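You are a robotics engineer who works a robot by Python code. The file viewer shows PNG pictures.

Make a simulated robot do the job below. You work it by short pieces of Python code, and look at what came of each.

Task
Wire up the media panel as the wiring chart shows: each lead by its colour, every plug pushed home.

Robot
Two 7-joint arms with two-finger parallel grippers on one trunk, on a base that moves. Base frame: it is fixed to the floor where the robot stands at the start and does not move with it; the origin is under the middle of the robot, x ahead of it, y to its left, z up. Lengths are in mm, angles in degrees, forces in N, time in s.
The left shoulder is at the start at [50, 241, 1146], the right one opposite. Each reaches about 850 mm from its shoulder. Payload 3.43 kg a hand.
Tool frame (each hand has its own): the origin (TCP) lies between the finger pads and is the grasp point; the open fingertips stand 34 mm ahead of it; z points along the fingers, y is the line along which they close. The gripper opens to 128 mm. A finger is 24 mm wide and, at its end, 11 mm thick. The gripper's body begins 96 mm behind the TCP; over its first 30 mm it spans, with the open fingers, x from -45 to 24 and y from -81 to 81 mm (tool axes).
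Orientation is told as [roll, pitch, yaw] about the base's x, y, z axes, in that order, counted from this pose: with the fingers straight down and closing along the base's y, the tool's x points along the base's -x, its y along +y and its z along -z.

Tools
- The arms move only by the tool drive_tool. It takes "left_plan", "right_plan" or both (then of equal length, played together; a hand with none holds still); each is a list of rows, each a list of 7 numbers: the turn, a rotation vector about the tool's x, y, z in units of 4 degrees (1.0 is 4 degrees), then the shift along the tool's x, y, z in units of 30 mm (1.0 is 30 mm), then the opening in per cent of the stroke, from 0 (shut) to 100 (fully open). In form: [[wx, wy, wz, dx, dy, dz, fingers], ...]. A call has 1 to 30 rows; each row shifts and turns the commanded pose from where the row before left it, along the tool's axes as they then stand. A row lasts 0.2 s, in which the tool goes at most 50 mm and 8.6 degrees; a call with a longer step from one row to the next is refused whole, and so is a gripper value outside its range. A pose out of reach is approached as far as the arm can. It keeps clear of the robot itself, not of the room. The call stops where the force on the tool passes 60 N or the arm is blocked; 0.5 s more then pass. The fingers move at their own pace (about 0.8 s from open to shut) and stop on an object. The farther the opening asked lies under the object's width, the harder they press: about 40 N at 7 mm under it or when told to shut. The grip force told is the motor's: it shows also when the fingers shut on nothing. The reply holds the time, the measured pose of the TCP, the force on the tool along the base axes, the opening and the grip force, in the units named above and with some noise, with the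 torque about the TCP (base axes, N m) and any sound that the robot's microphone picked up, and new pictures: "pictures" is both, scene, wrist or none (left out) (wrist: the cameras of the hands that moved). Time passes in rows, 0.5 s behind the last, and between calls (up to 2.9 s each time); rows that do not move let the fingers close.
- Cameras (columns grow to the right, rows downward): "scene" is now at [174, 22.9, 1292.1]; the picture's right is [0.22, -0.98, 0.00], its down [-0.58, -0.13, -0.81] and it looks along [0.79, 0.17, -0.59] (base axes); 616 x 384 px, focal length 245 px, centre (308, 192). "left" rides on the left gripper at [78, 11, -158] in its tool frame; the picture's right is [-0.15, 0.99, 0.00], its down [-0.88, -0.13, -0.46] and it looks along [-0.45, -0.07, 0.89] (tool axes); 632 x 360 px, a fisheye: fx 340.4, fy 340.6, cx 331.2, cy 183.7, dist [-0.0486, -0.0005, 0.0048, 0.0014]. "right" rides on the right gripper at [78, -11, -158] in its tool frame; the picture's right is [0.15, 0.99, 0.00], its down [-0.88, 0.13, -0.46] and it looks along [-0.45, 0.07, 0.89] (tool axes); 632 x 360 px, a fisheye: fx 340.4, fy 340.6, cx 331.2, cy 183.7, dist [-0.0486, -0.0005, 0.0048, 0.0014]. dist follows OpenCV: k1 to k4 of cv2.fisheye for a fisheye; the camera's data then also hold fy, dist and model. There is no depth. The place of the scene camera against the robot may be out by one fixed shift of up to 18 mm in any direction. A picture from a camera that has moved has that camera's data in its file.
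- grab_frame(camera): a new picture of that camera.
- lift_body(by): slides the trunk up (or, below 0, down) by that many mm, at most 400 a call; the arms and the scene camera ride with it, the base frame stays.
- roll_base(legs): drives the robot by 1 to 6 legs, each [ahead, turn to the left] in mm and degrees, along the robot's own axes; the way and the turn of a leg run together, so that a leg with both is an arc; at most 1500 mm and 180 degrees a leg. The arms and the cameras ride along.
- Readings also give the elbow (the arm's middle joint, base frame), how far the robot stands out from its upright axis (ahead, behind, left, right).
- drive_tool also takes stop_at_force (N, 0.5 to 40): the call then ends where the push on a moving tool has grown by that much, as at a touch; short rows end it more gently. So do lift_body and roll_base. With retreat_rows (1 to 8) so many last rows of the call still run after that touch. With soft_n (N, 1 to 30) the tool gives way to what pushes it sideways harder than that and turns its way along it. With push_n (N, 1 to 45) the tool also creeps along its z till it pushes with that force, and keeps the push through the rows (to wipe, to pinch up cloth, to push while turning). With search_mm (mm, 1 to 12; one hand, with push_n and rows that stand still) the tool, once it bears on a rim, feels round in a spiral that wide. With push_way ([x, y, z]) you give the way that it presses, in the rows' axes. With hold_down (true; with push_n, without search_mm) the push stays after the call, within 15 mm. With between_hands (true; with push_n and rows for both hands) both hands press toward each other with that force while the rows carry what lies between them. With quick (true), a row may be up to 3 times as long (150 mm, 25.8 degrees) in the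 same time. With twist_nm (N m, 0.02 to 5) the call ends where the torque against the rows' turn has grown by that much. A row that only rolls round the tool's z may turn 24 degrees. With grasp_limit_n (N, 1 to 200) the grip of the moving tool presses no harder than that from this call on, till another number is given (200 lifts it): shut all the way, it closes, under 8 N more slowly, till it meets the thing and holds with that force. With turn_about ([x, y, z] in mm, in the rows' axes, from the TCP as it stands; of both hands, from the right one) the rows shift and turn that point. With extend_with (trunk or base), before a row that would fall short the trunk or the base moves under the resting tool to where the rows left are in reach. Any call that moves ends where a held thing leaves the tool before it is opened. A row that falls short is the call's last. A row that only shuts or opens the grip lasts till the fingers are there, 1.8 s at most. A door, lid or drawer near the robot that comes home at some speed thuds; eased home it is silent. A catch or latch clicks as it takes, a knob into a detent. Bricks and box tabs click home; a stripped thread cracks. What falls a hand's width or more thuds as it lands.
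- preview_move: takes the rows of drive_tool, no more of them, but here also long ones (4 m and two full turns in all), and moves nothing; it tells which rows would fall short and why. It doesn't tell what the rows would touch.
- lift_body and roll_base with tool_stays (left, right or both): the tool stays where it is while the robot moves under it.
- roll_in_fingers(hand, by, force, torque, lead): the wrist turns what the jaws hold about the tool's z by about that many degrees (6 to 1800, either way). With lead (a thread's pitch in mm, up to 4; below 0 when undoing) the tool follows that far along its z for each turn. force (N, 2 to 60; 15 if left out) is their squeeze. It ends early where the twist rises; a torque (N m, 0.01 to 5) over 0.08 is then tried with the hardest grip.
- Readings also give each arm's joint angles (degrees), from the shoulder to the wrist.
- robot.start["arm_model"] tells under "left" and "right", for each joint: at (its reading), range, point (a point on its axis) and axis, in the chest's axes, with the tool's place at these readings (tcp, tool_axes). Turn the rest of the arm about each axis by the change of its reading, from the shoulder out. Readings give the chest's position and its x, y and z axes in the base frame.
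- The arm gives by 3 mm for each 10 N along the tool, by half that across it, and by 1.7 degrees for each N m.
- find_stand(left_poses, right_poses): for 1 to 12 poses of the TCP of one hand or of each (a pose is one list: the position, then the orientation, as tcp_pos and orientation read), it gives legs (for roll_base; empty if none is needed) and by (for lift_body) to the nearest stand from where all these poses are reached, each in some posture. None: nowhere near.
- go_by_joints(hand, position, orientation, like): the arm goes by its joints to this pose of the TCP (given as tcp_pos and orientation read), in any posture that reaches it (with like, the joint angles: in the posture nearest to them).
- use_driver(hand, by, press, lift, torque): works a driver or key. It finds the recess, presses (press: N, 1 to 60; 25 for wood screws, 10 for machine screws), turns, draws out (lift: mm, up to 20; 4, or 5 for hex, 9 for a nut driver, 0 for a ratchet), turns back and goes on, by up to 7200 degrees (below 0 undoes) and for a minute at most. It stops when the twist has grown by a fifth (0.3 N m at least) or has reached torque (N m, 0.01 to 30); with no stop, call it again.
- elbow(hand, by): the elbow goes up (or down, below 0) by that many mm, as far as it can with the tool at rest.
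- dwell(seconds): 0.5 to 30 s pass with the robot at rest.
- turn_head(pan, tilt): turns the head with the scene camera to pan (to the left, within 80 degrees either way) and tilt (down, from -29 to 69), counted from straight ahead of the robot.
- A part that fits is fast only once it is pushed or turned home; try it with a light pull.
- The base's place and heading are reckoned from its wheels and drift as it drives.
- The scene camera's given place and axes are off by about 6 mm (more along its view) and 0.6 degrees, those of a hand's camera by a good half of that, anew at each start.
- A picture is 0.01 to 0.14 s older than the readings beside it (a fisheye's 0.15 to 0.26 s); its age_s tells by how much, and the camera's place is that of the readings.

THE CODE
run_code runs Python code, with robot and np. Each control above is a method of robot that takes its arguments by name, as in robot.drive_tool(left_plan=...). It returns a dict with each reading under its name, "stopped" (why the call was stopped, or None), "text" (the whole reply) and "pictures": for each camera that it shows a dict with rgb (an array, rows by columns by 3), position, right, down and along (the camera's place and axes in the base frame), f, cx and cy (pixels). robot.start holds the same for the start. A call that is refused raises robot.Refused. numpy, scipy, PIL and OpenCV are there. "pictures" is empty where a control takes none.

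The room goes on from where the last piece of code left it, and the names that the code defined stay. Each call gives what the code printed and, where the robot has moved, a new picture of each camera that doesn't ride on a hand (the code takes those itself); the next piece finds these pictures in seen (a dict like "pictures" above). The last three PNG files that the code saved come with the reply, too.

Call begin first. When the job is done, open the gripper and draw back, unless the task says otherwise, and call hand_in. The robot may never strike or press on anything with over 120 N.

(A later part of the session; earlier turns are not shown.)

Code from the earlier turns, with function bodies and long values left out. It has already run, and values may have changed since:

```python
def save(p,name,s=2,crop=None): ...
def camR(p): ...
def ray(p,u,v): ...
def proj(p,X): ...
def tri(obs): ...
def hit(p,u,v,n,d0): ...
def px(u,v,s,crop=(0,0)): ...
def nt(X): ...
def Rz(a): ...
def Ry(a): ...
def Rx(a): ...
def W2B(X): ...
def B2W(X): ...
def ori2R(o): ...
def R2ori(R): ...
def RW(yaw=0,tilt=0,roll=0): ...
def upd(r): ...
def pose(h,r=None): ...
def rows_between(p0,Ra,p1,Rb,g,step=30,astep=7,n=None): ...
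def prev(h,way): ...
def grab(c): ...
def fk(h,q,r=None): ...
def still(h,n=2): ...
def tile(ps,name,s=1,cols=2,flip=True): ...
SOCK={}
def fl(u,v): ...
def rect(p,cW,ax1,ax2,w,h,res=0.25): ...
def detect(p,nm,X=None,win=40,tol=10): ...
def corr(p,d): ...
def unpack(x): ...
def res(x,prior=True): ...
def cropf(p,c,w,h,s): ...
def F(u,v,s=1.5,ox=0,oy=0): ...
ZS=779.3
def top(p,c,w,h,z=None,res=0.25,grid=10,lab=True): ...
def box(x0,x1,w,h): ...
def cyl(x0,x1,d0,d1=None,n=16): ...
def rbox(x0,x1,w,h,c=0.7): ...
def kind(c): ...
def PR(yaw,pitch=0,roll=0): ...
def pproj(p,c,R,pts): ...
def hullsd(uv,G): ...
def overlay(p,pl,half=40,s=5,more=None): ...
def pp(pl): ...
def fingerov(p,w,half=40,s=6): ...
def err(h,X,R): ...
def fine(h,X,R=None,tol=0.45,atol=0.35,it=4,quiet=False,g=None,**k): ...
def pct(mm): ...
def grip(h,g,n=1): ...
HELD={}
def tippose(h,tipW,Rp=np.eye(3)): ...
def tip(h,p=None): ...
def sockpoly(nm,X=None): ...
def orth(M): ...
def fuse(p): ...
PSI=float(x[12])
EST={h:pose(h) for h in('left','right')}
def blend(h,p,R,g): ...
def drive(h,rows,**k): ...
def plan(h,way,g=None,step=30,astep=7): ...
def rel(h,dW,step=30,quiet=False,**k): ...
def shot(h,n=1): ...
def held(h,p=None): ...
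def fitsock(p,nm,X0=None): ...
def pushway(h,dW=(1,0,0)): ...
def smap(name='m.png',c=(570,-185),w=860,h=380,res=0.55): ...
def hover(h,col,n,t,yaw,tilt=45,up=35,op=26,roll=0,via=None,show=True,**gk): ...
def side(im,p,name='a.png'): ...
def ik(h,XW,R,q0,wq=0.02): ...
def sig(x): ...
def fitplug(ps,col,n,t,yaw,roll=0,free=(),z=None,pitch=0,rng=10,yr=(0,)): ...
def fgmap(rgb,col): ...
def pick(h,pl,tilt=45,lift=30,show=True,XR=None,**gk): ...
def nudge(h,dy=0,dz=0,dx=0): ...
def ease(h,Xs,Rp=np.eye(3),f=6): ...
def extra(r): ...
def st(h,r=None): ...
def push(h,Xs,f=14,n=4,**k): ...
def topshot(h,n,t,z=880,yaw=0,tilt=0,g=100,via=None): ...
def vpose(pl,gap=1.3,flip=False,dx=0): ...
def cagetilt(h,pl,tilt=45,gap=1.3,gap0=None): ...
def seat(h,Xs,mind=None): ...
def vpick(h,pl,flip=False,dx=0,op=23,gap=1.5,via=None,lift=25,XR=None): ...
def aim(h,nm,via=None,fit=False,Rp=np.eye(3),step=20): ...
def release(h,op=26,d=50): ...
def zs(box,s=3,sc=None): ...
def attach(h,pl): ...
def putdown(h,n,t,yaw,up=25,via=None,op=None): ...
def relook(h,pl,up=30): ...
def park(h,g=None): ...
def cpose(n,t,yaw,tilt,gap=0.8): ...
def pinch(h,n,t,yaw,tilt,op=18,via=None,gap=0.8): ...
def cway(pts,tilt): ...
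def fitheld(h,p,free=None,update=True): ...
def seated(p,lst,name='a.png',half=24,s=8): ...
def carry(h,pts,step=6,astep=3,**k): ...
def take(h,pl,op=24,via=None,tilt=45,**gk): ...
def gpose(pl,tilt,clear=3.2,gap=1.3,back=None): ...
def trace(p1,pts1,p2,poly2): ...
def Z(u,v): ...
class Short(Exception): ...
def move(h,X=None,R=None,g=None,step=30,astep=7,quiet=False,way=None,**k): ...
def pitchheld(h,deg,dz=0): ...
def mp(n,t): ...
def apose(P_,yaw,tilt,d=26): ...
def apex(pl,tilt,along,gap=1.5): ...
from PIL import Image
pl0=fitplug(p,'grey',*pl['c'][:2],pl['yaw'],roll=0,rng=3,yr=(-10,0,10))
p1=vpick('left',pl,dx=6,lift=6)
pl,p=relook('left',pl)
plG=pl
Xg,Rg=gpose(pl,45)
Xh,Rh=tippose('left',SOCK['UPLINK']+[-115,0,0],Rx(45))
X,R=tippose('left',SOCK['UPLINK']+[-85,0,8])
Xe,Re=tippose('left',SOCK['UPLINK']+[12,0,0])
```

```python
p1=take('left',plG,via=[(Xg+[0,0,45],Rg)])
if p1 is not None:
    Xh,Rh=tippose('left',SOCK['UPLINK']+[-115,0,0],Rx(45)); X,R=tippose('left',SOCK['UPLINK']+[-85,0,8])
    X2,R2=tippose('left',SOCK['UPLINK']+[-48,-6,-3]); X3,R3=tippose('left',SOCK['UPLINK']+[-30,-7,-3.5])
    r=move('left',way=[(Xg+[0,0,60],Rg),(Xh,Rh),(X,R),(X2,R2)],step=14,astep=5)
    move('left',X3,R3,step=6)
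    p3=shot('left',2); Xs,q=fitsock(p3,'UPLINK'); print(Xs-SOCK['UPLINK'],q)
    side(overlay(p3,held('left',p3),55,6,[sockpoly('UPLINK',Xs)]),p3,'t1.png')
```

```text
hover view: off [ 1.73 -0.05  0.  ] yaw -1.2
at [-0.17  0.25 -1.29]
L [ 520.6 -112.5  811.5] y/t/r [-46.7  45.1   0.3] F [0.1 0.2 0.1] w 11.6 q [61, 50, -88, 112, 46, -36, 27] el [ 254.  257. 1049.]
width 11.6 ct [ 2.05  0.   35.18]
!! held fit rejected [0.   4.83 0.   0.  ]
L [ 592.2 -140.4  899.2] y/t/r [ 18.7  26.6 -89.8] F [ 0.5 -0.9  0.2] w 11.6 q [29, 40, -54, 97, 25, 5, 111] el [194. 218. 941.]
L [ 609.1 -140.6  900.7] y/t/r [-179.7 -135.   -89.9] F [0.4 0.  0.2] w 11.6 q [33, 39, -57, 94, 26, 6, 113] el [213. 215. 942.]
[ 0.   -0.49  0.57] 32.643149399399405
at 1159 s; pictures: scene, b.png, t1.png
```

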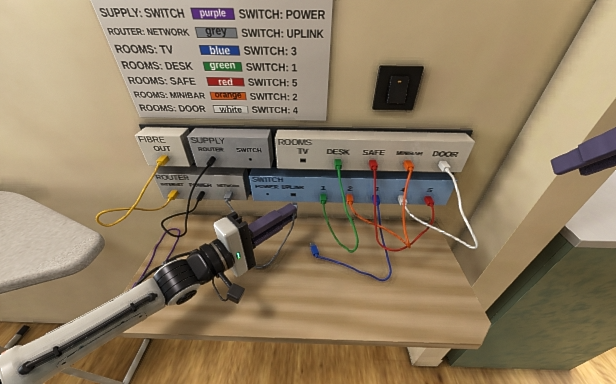

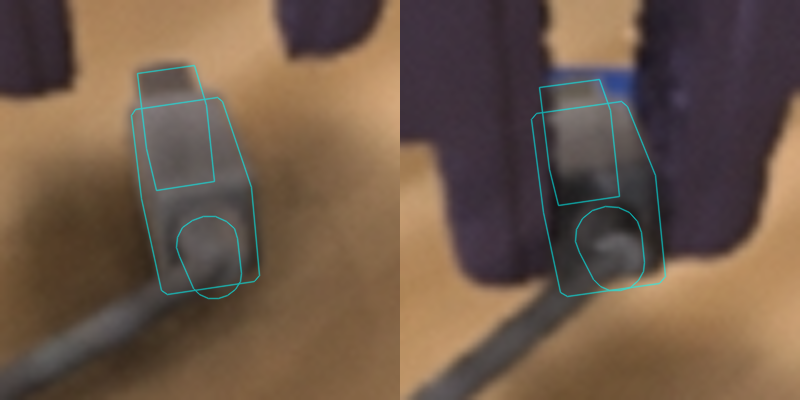

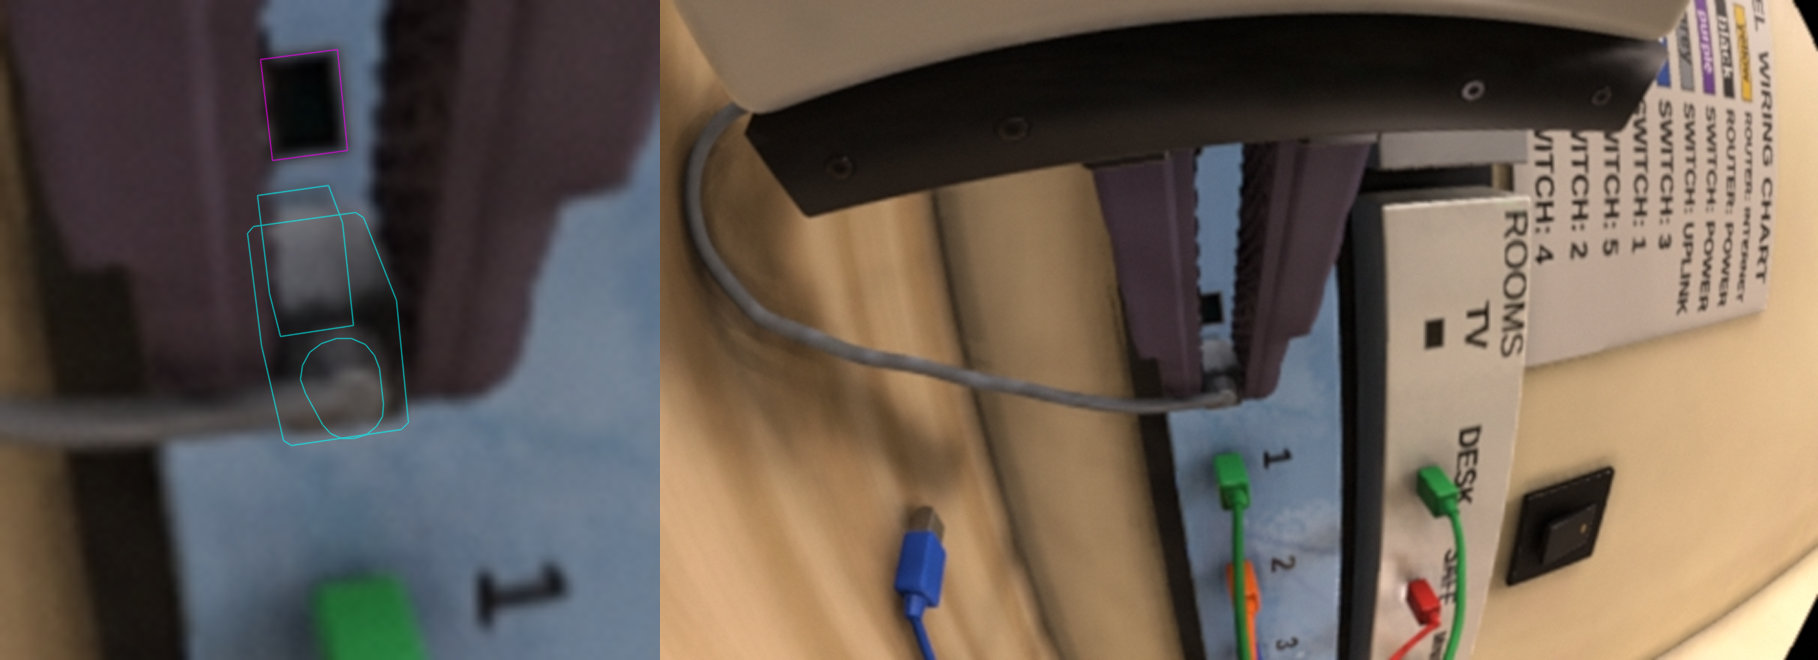

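```python
nudge('left',1.5,0.2); ok=seat('left',Xs); print(ok)
p=shot('left',1); side(overlay(p,held('left',p),50,5,[sockpoly('UPLINK',Xs)]),p,'t1.png')
```

```text
before [-4.03  0.51  0.65]
  >> stopped in row 13 (left hand): the force on the tool changed by as muc
L [ 644.4 -136.1  905.3] y/t/r [-161.2 -153.4  -89.8] F [-0.3  2.2 -0.4] w 11.6 q [41, 38, -63, 87, 27, 9, 116] el [241. 209. 961.]
depth [5.69 0.05 0.46]
push 16 depth [9.99 1.44 0.55] F [-9.32  3.91  0.9 ] w 11.6
  >> heard: snap
push 16 depth [11.45  1.1   1.35] F [-14.13   5.88  -0.8 ] w 11.6
True
at 1167 s; pictures: scene, t1.png
```

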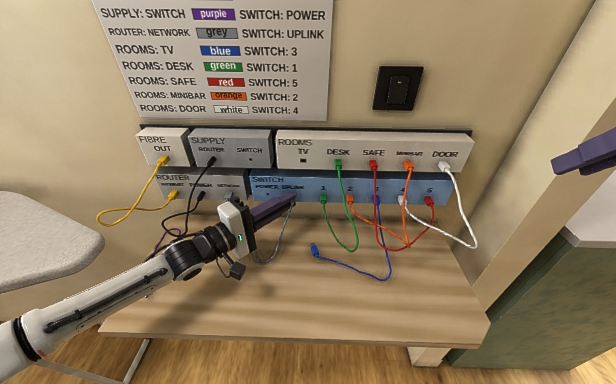

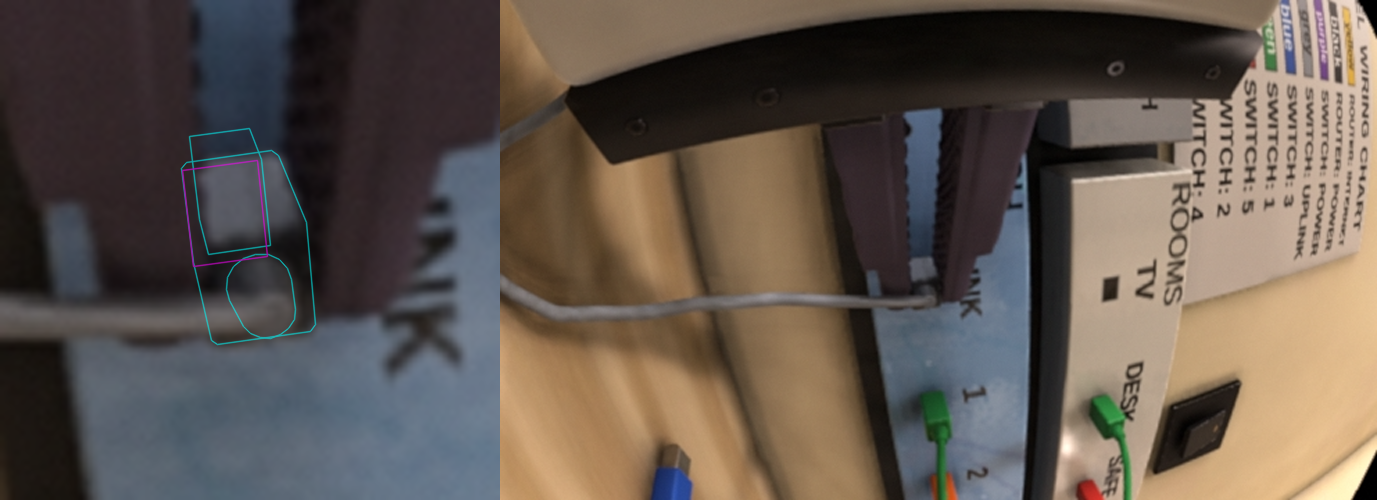

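```python
release('left',d=35)
X0=B2W(EST['left'][0]); R0_=EST['left'][1].copy()
r=move('left',way=[(X0+[-70,-5,25],R0_),([510,-100,980],Rh),([480,-60,1040],RW(0,40)),([470,190,1130],RW(0,35))],step=15,astep=6,g=pct(30),stop_at_force=None)
smap()
```

```text
L [ 473.6  188.4 1130.1] y/t/r [ 0.3 35.  -0.1] F [-0.4 -0.4 -0.3] w 30.0 q [87, 80, -50, 116, 86, -94, 33] el [ 130.  336. 1158.]
at 1180 s; pictures: scene, m.png
```

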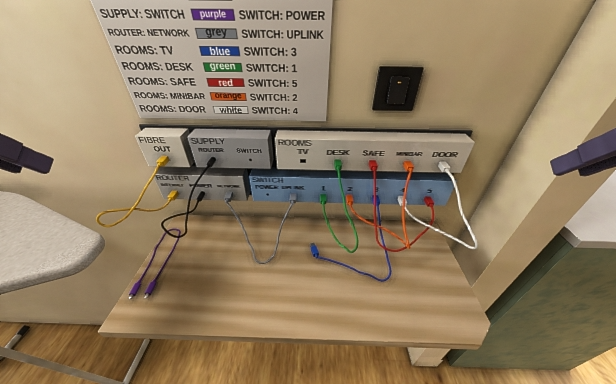

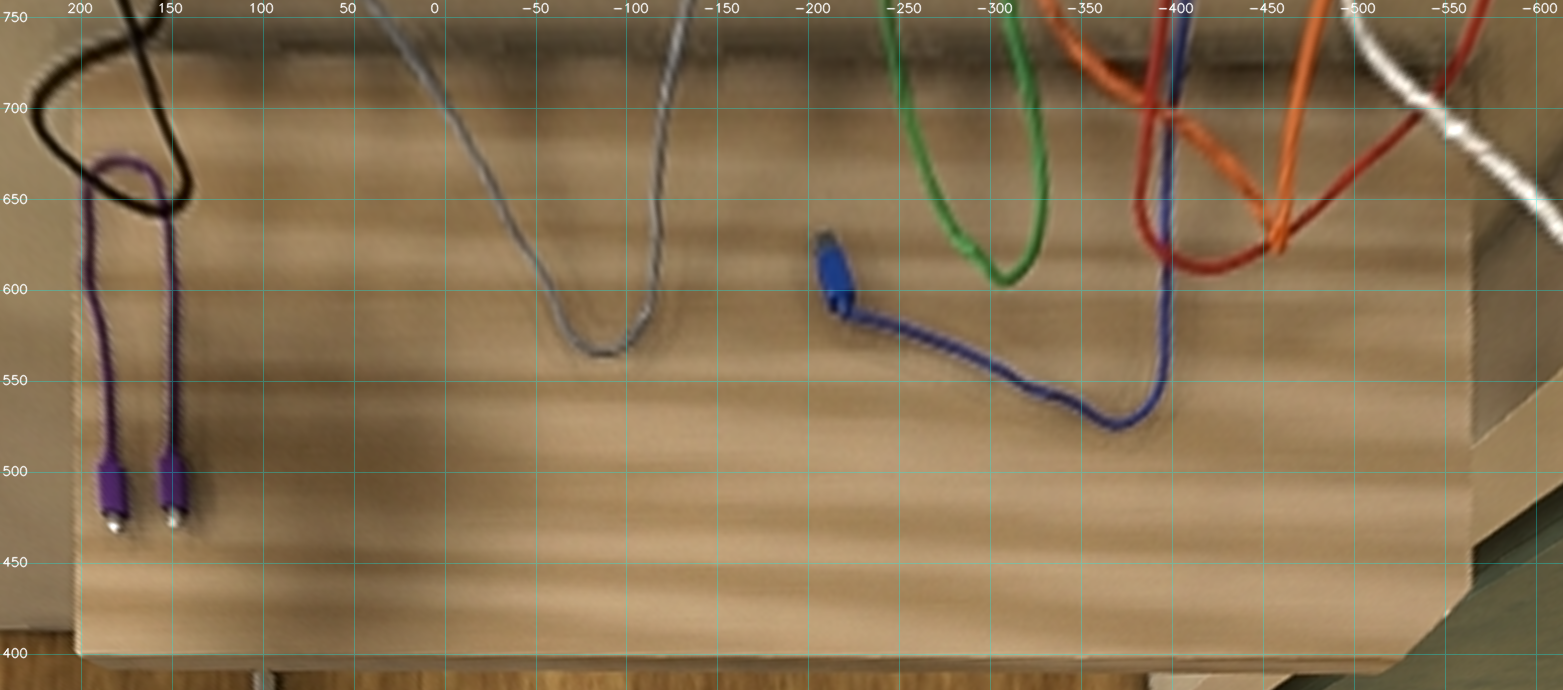

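```python
plB=dict(col='blue',c=np.array([611,-214,785.4]),yaw=15,pitch=0,roll=0,R=PR(15))
q=dict(plB); q['yaw']=-25
Xg,Rg=gpose(q,45,clear=-2)
fw=Rz(-25)@np.array([1.,0,0])
r=move('left',way=[([470,-20,1080],RW(-10,40)),(Xg-fw*75+[0,0,120],Rg),(Xg-fw*60+[0,0,25],Rg)],g=pct(42),step=20)
p=shot('left',2); plB=fitplug(p,'blue',611,-214,15,rng=4,yr=(-15,0,15)); pp(plB)
side(overlay(p,plB,50,5),p,'t1.png')
```

```text
L [ 539.3 -180.7  837.4] y/t/r [-24.7  44.8   0.1] F [-0.   0.2  0.1] w 41.9 q [62, 31, -85, 112, 25, -65, 62] el [ 310.  177. 1016.]
blue [ 609.17 -218.98  785.4 ] yaw 20.2 pitch 0.0 roll 0.0 cost 9.6
at 1187 s; pictures: scene, t1.png
```

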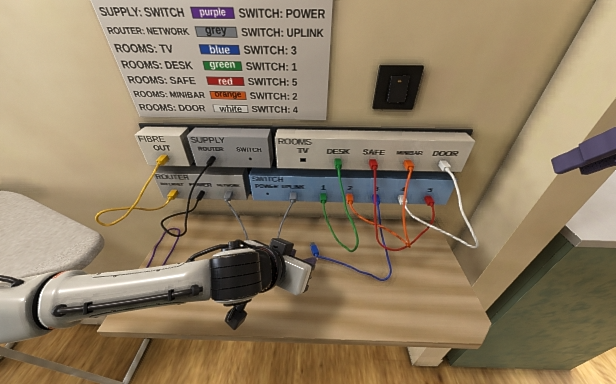

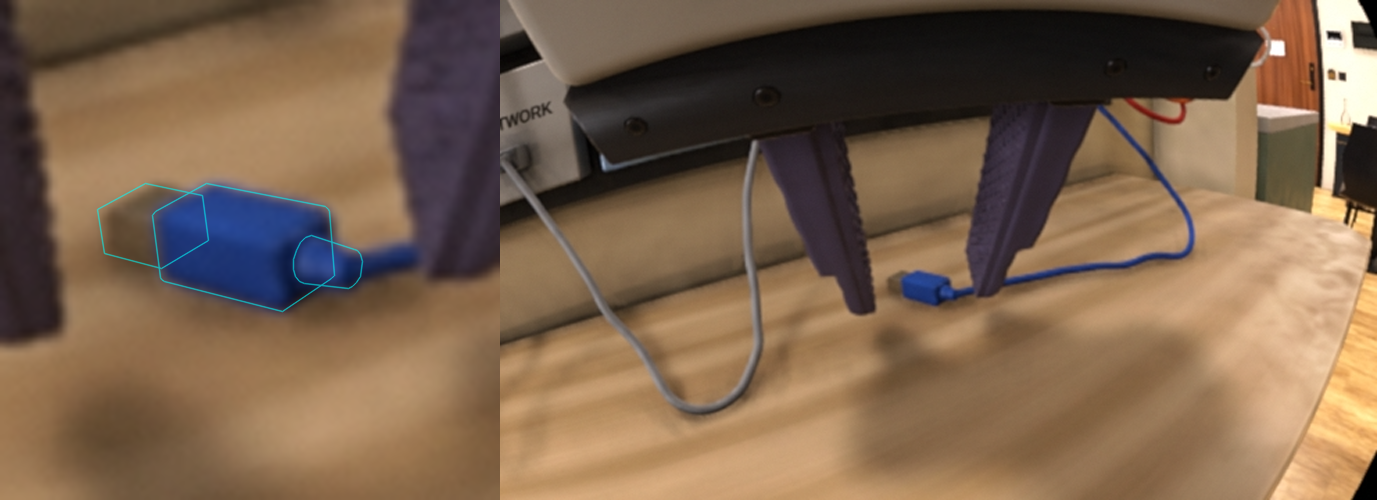

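```python
q=dict(plB); q['yaw']=-25
Xg,Rg=gpose(q,45,clear=-1)
r=move('left',way=[(Xg+[0,0,22],Rg)],step=8,stop_at_force=4,quiet=True)
r=move('left',Xg,Rg,step=4,stop_at_force=4)
pa=shot('left',1); sa=grab('scene')
r=drive('left',[[0,0,0,0,0,0,0]],grasp_limit_n=10) if False else None
grip('left',0,2); st('left')
pb=shot('left',1)
tile([overlay(pa,plB,45,5),overlay(pb,plB,45,5)],'t1.png',1,2,flip=False)
```

```text
L [ 594.1 -210.7  812.9] y/t/r [-25.3  44.8   0. ] F [-0.7 -0.3  0.7] w 41.9 q [62, 23, -85, 96, 27, -58, 58] el [ 327.  139. 1011.]
L [ 593.8 -210.9  812.8] y/t/r [-25.3  45.2   0.2] F [ 0.2 -0.6  0.3] w 13.6 q [62, 23, -85, 96, 26, -58, 58] el [ 328.  139. 1006.]
at 1193 s; pictures: scene, t1.png
```

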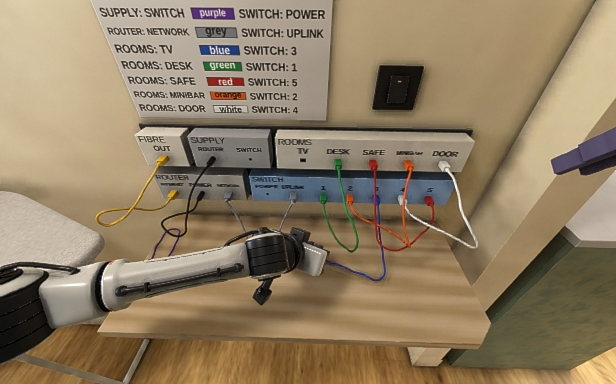

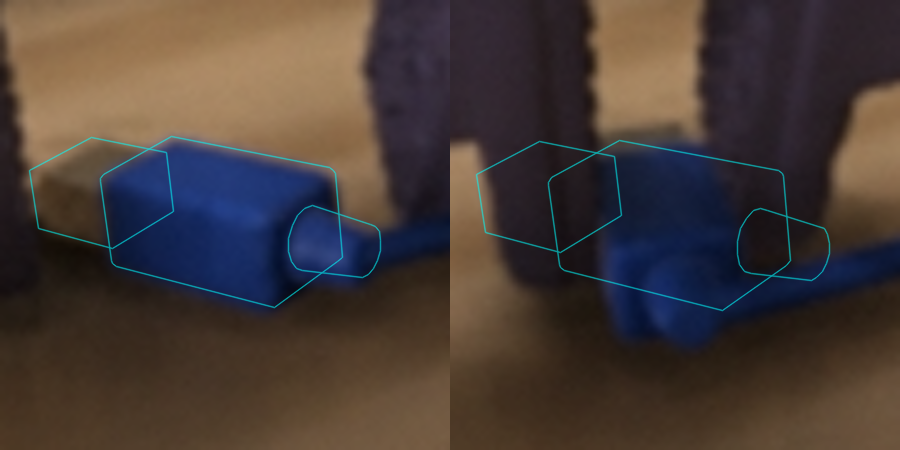

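```python
q=dict(plB); q['yaw']=-25; q['R']=PR(-25)
attach('left',q); rel('left',[0,0,4],step=2,quiet=True)
p1=shot('left',1)
carry('left',[(560,-185,5,-20),(525,-170,5,0),(520,-170,5,10)])
pl=putdown('left',520,-170,10,up=5)
pl,p=relook('left',pl)
side(overlay(p,pl,50,5),p,'t1.png')
```

```text
L [ 501.2 -172.4  819.3] y/t/r [10.1 45.  -0.1] F [-0.9  0.2  0. ] w 13.6 q [52, 15, -84, 109, 8, -101, 90] el [309.  97. 958.]
down at [ 519.44 -169.59  784.78]
blue [ 523.31 -181.79  785.4 ] yaw 110.7 pitch 0.0 roll 0.0 cost 14.8
at 1204 s; pictures: scene, t1.png
```

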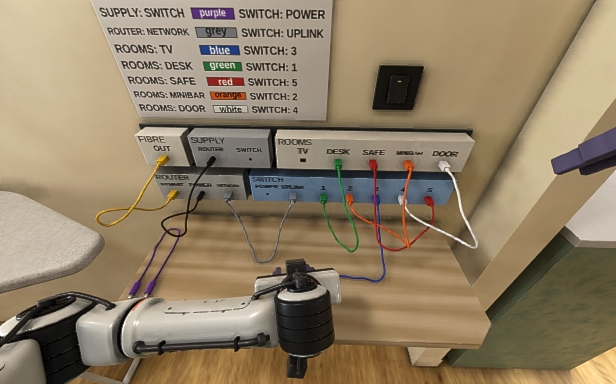

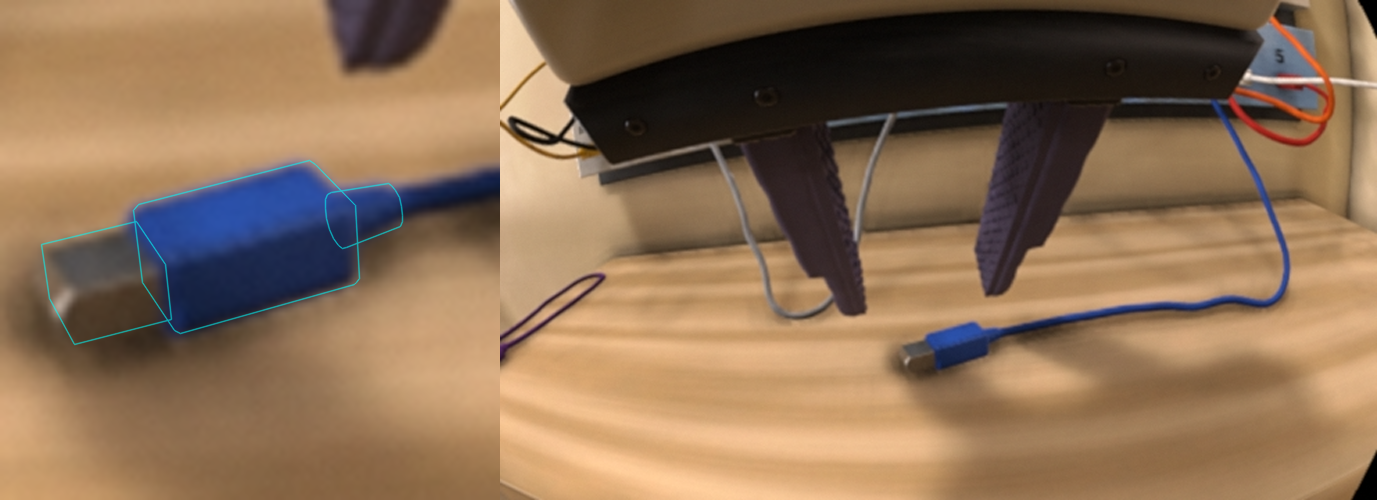

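```python
X,R=vpose(pl,flip=True)
r=move('left',way=[([490,-150,880],RW(-20,25)),(X+[0,0,45],R)],g=pct(50),step=15)
p=shot('left',2); pl=fitplug(p,'blue',*pl['c'][:2],pl['yaw'],rng=3,yr=(-10,0,10)); pp(pl)
side(overlay(p,pl,50,5),p,'t1.png'); smap()
```

```text
L [ 524.1 -182.2  859.5] y/t/r [-69.1   0.2  -0.3] F [ 0.7  0.2 -1. ] w 49.7 q [73, 10, -75, 77, 72, -98, -7] el [ 369.   73. 1065.]
blue [ 521.69 -181.42  785.4 ] yaw 111.4 pitch 0.0 roll 0.0 cost 10.0
at 1208 s; pictures: scene, t1.png, m.png
```

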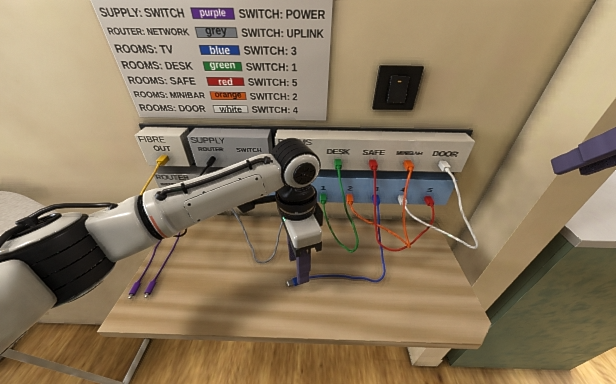

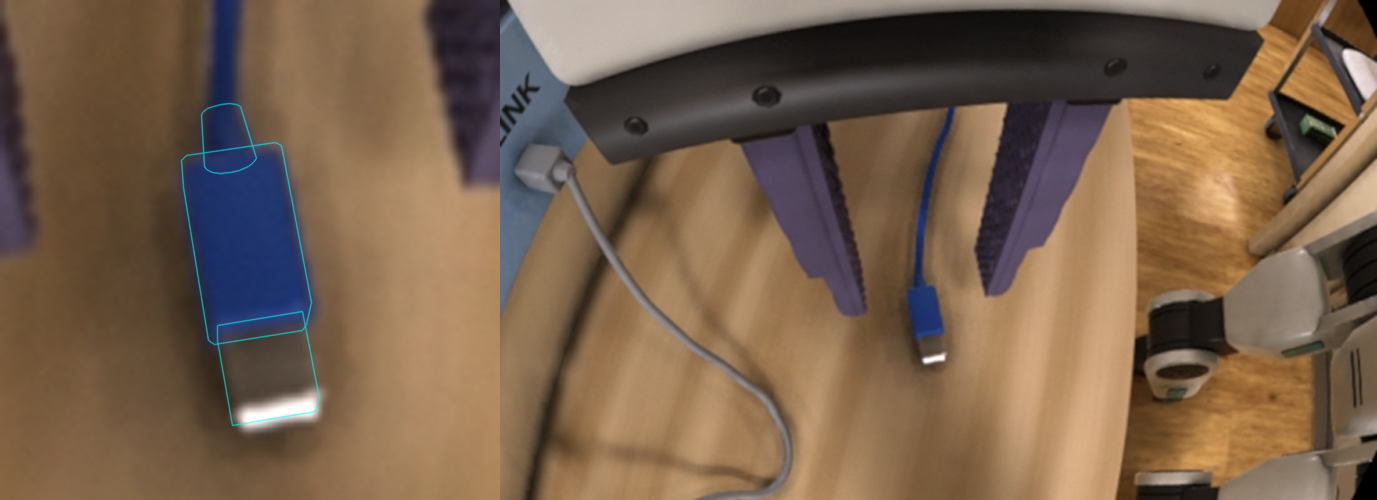

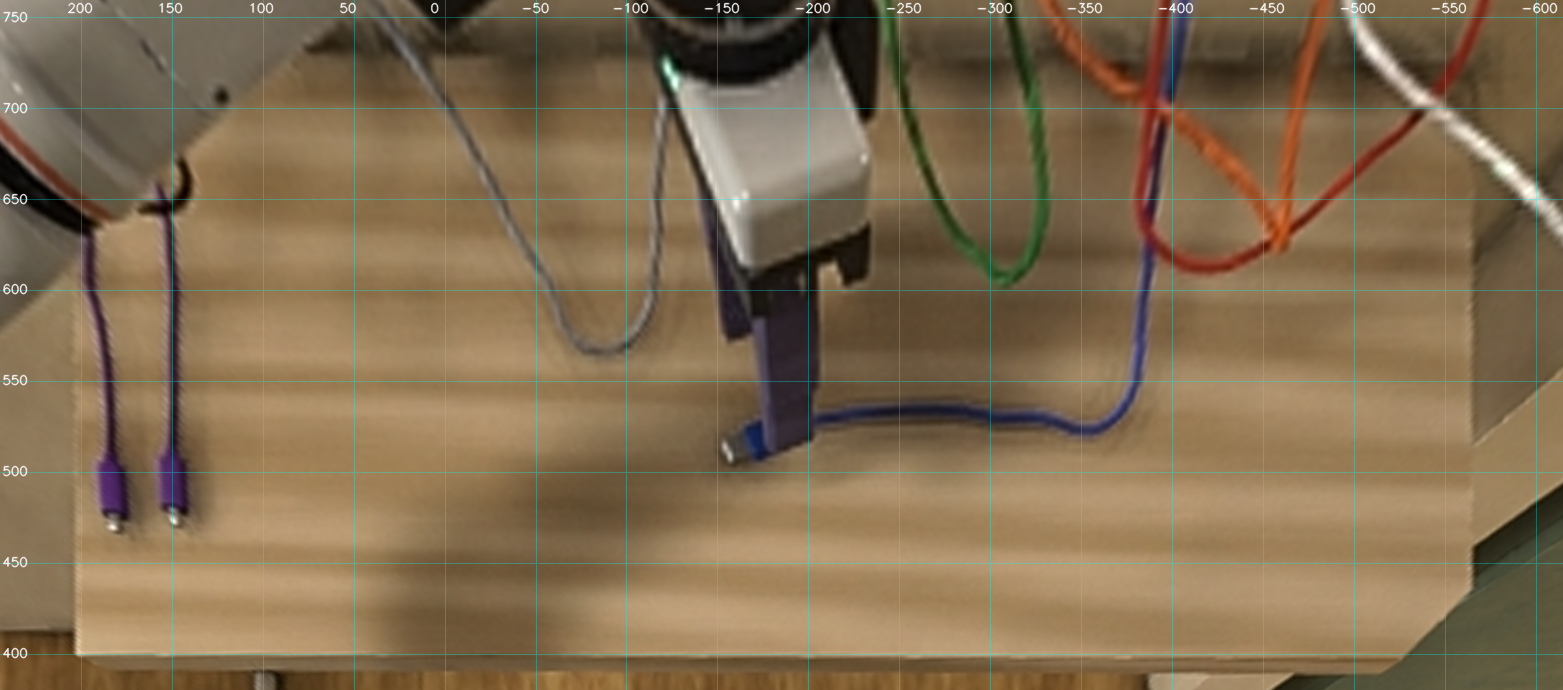

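```python
p1=vpick('left',pl,flip=True,op=24,lift=4)
if p1 is not None:
    carry('left',[(510,-168,4,80),(508,-168,4,35)],astep=4)
    pl=putdown('left',508,-168,40,up=5,op=19)
    grip('left',pct(26)); pa=shot('left',1)
    pl,p=relook('left',pl)
    tile([overlay(pa,pl,50,4),overlay(p,pl,50,4)],'t1.png',1,2,flip=False); smap()
```

```text
at [-0.15  0.28  0.29] F [ 0.11 -0.26 -0.1 ]
width 13.8
L [ 508.4 -167.4  817.4] y/t/r [-145.2   -0.2    0. ] F [-1.1  0.3  0.5] w 13.7 q [74, 15, -84, 82, 74, -89, -80] el [ 362.   95. 1063.]
  >> stopped in row 4 (left hand): the force on the tool changed by as much
down at [ 509.13 -168.4   785.41]
blue [ 500.94 -167.35  785.4 ] yaw 22.0 pitch 0.0 roll 0.0 cost 430.0
at 1227 s; pictures: scene, c.png, t1.png, m.png
```

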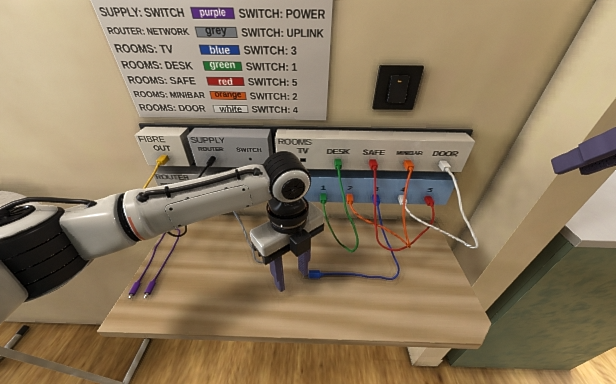

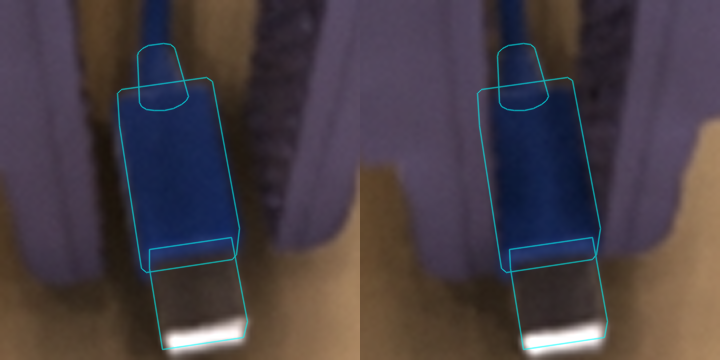

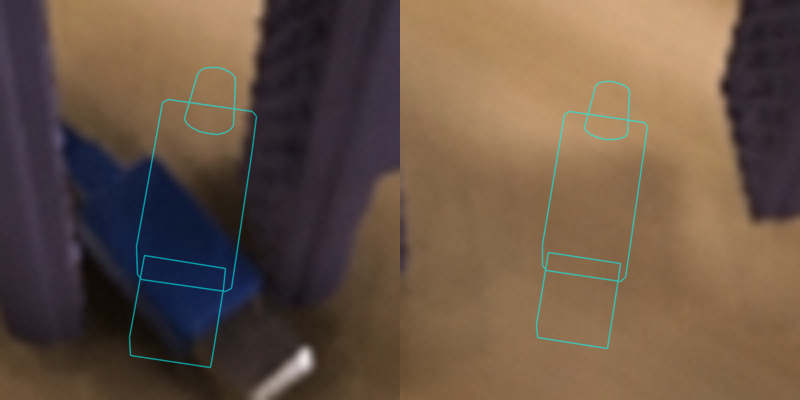

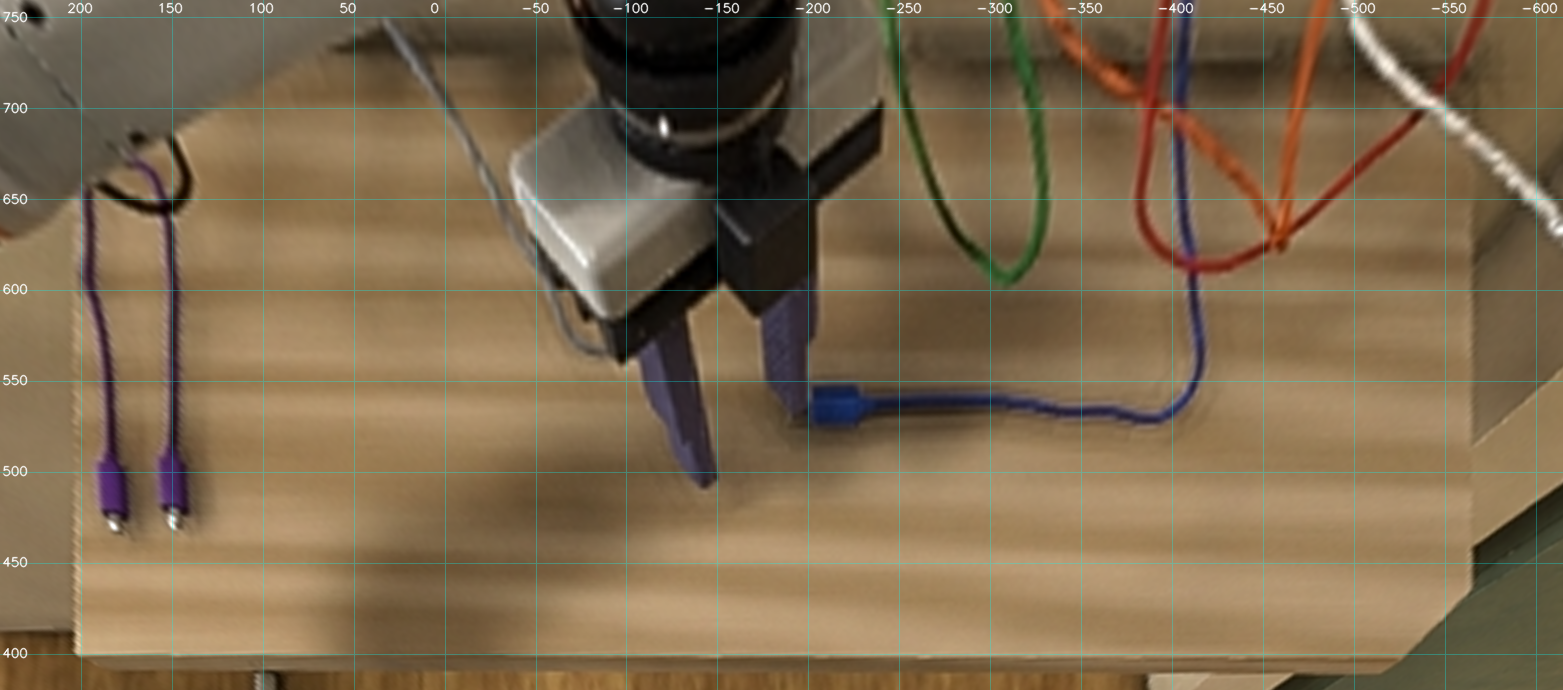

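```python
q=dict(col='blue',c=np.array([536,-215,785.4]),yaw=-90)
X,R=apex(q,20,-3)
r=move('left',way=[([505,-160,870],RW(-110,10)),(X+[0,15,40],R)],g=pct(50),step=15)
p=shot('left',2); pl=fitplug(p,'blue',536,-215,90,rng=4,yr=(-10,0,10)); pp(pl)
side(overlay(p,pl,50,5),p,'t1.png')
```

```text
L [ 536.7 -195.6  857.5] y/t/r [-90.1  19.9  -0.2] F [0.  0.  0.1] w 50.2 q [69, 19, -71, 80, 80, -82, -35] el [ 351.  122. 1045.]
blue [ 537.82 -223.09  785.4 ] yaw 92.5 pitch 0.0 roll 0.0 cost 39.6
at 1230 s; pictures: scene, t1.png
```

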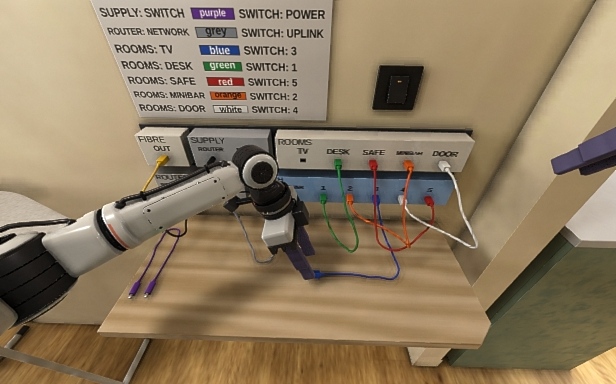

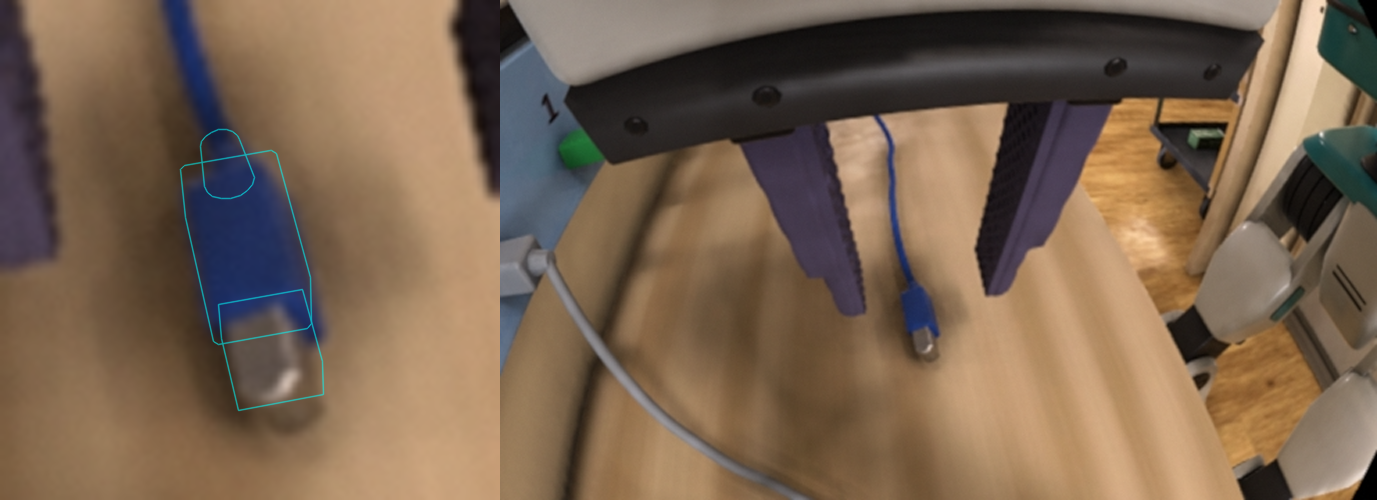

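```python
pl=fitplug(p,'blue',537,-218,92,roll=90,rng=4,yr=(-10,0,10)); pp(pl)
pr=fitplug(p,'blue',537,-218,92,roll=70,rng=4,yr=(-10,0,10)); pp(pr)
pr2=fitplug(p,'blue',537,-218,92,roll=110,rng=4,yr=(-10,0,10)); pp(pr2)
tile([overlay(p,pl,35,6),overlay(p,pr,35,6),overlay(p,pr2,35,6)],'t1.png',1,3,flip=False)
```

```text
blue [ 537.9 -222.5  786.4] yaw 94.9 pitch 0.0 roll 90.0 cost 51.4
blue [ 537.69 -223.37  785.4 ] yaw 93.2 pitch 0.0 roll 70.0 cost 55.8
blue [ 537.5  -221.61  785.4 ] yaw 92.7 pitch 0.0 roll 110.0 cost 38.3
at 1230 s; pictures: t1.png
```

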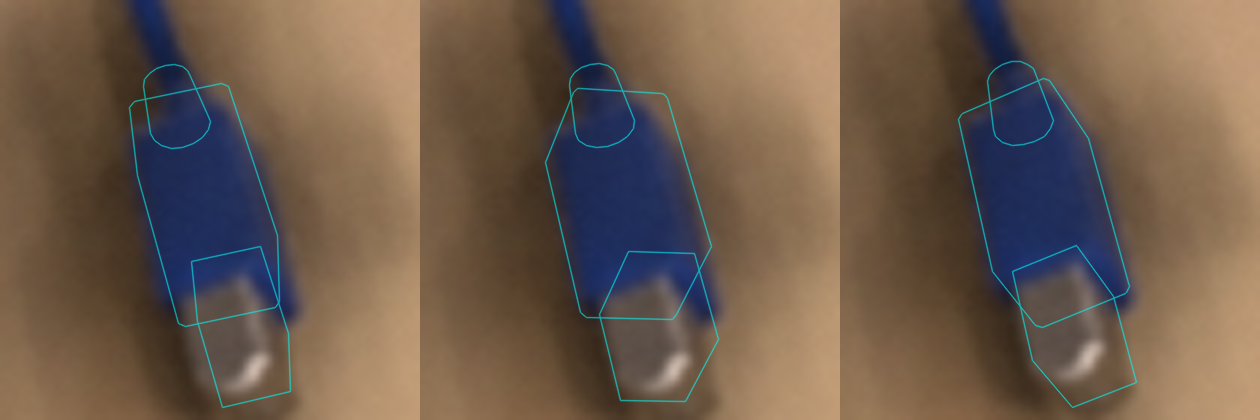

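```python
pl=dict(col='blue',c=np.array([537.6,-219,786.4]),yaw=93,pitch=0,roll=90,R=PR(93,0,90))
q=dict(pl); q['yaw']=93-180
p1=vpick('left',pl,op=27,lift=5,XR=apex(q,20,-6))
if p1 is not None: side(overlay(p1,held('left',p1),50,5),p1,'t1.png')
```

```text
at [0.24 0.46 0.18] F [-0.27 -0.43  0.4 ]
width 11.8
at 1235 s; pictures: scene, c.png, t1.png
```

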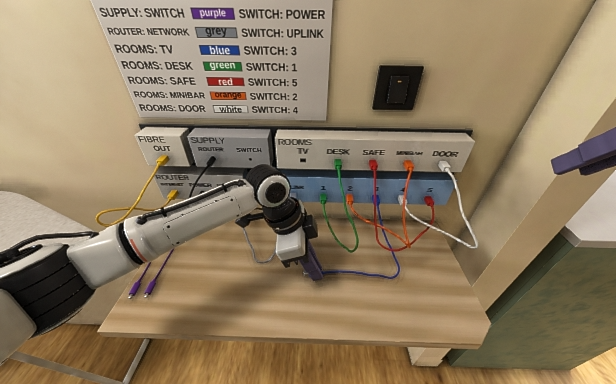

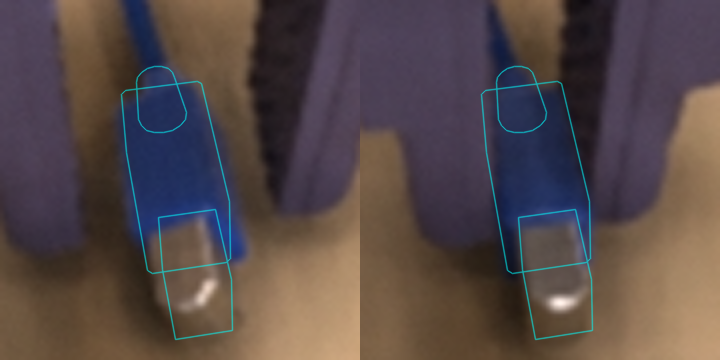

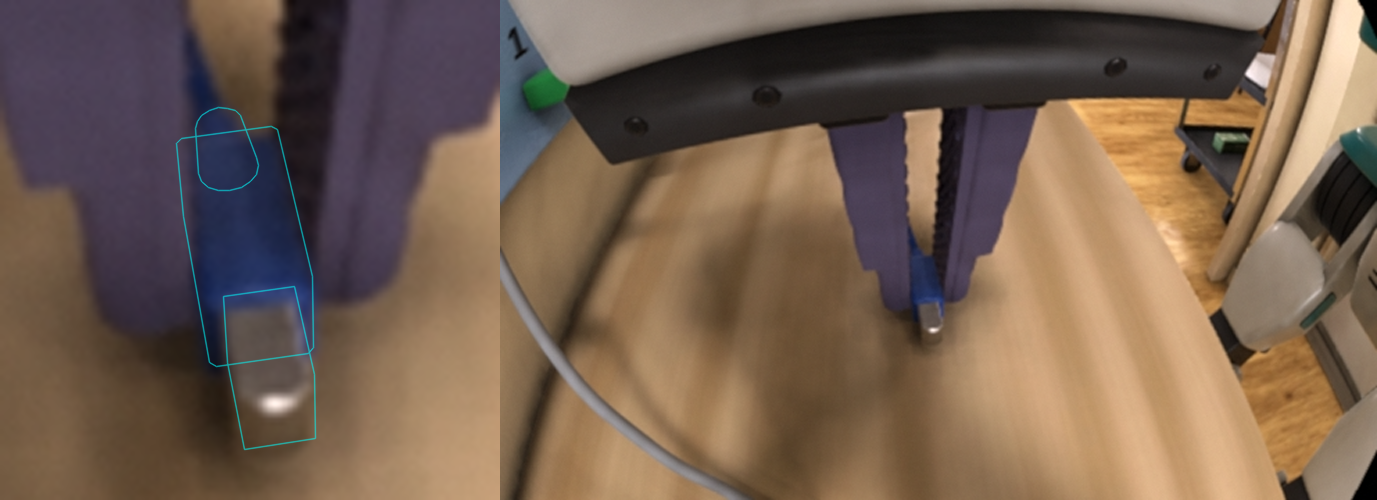

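```python
carry('left',[(490,-215,5,90),(452,-232,5,75)],astep=4)
pl=putdown('left',452,-235,75,up=5,op=19)
grip('left',pct(26)); pa=shot('left',1)
rel('left',[0,0,30],step=6,quiet=True); grip('left',pct(50)); p=shot('left',2)
tile([pa,p],'t1.png',1.3,2); smap()
```

```text
L [ 454.5 -225.5  820.5] y/t/r [-104.9   19.9    0.3] F [0.  0.  0.1] w 11.8 q [64, 20, -76, 93, 78, -80, -38] el [ 342.  123. 1022.]
down at [ 450.94 -234.22  786.32]
at 1245 s; pictures: scene, t1.png, m.png
```

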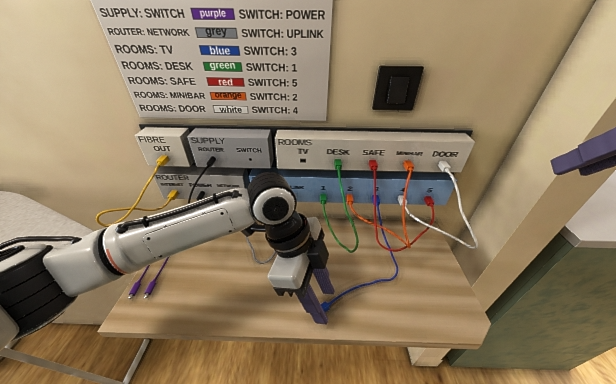

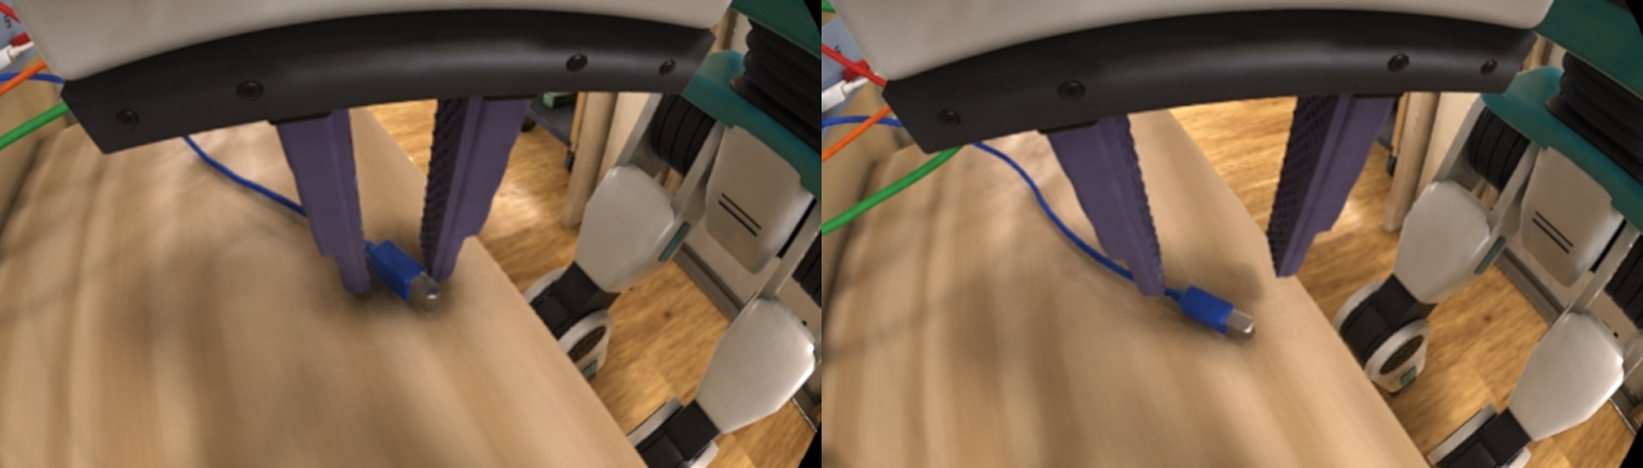

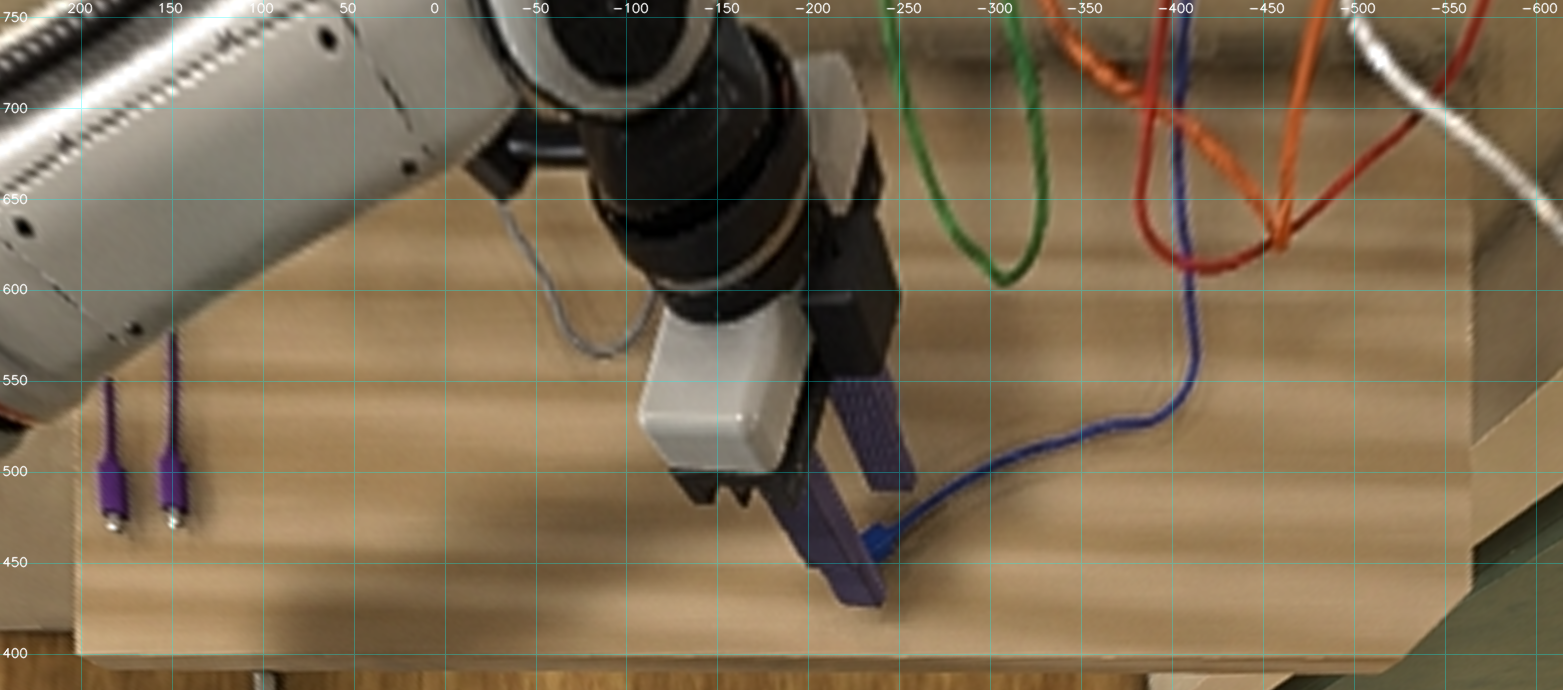

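```python
fs=[fitplug(p,'blue',455,-233,125,roll=rl,rng=4,yr=(-15,0,15)) for rl in (0,45,90,135)]
for f in fs: pp(f)
tile([overlay(p,f,35,5) for f in fs],'t1.png',1,4,flip=False)
```

```text
blue [ 457.84 -237.92  785.4 ] yaw 124.8 pitch 0.0 roll 0.0 cost 46.4
blue [ 457.89 -238.09  785.4 ] yaw 124.6 pitch 0.0 roll 45.0 cost 28.6
blue [ 458.1  -236.98  786.4 ] yaw 124.6 pitch 0.0 roll 90.0 cost 31.8
blue [ 458.02 -238.46  785.4 ] yaw 124.6 pitch 0.0 roll 135.0 cost 29.2
at 1245 s; pictures: t1.png
```

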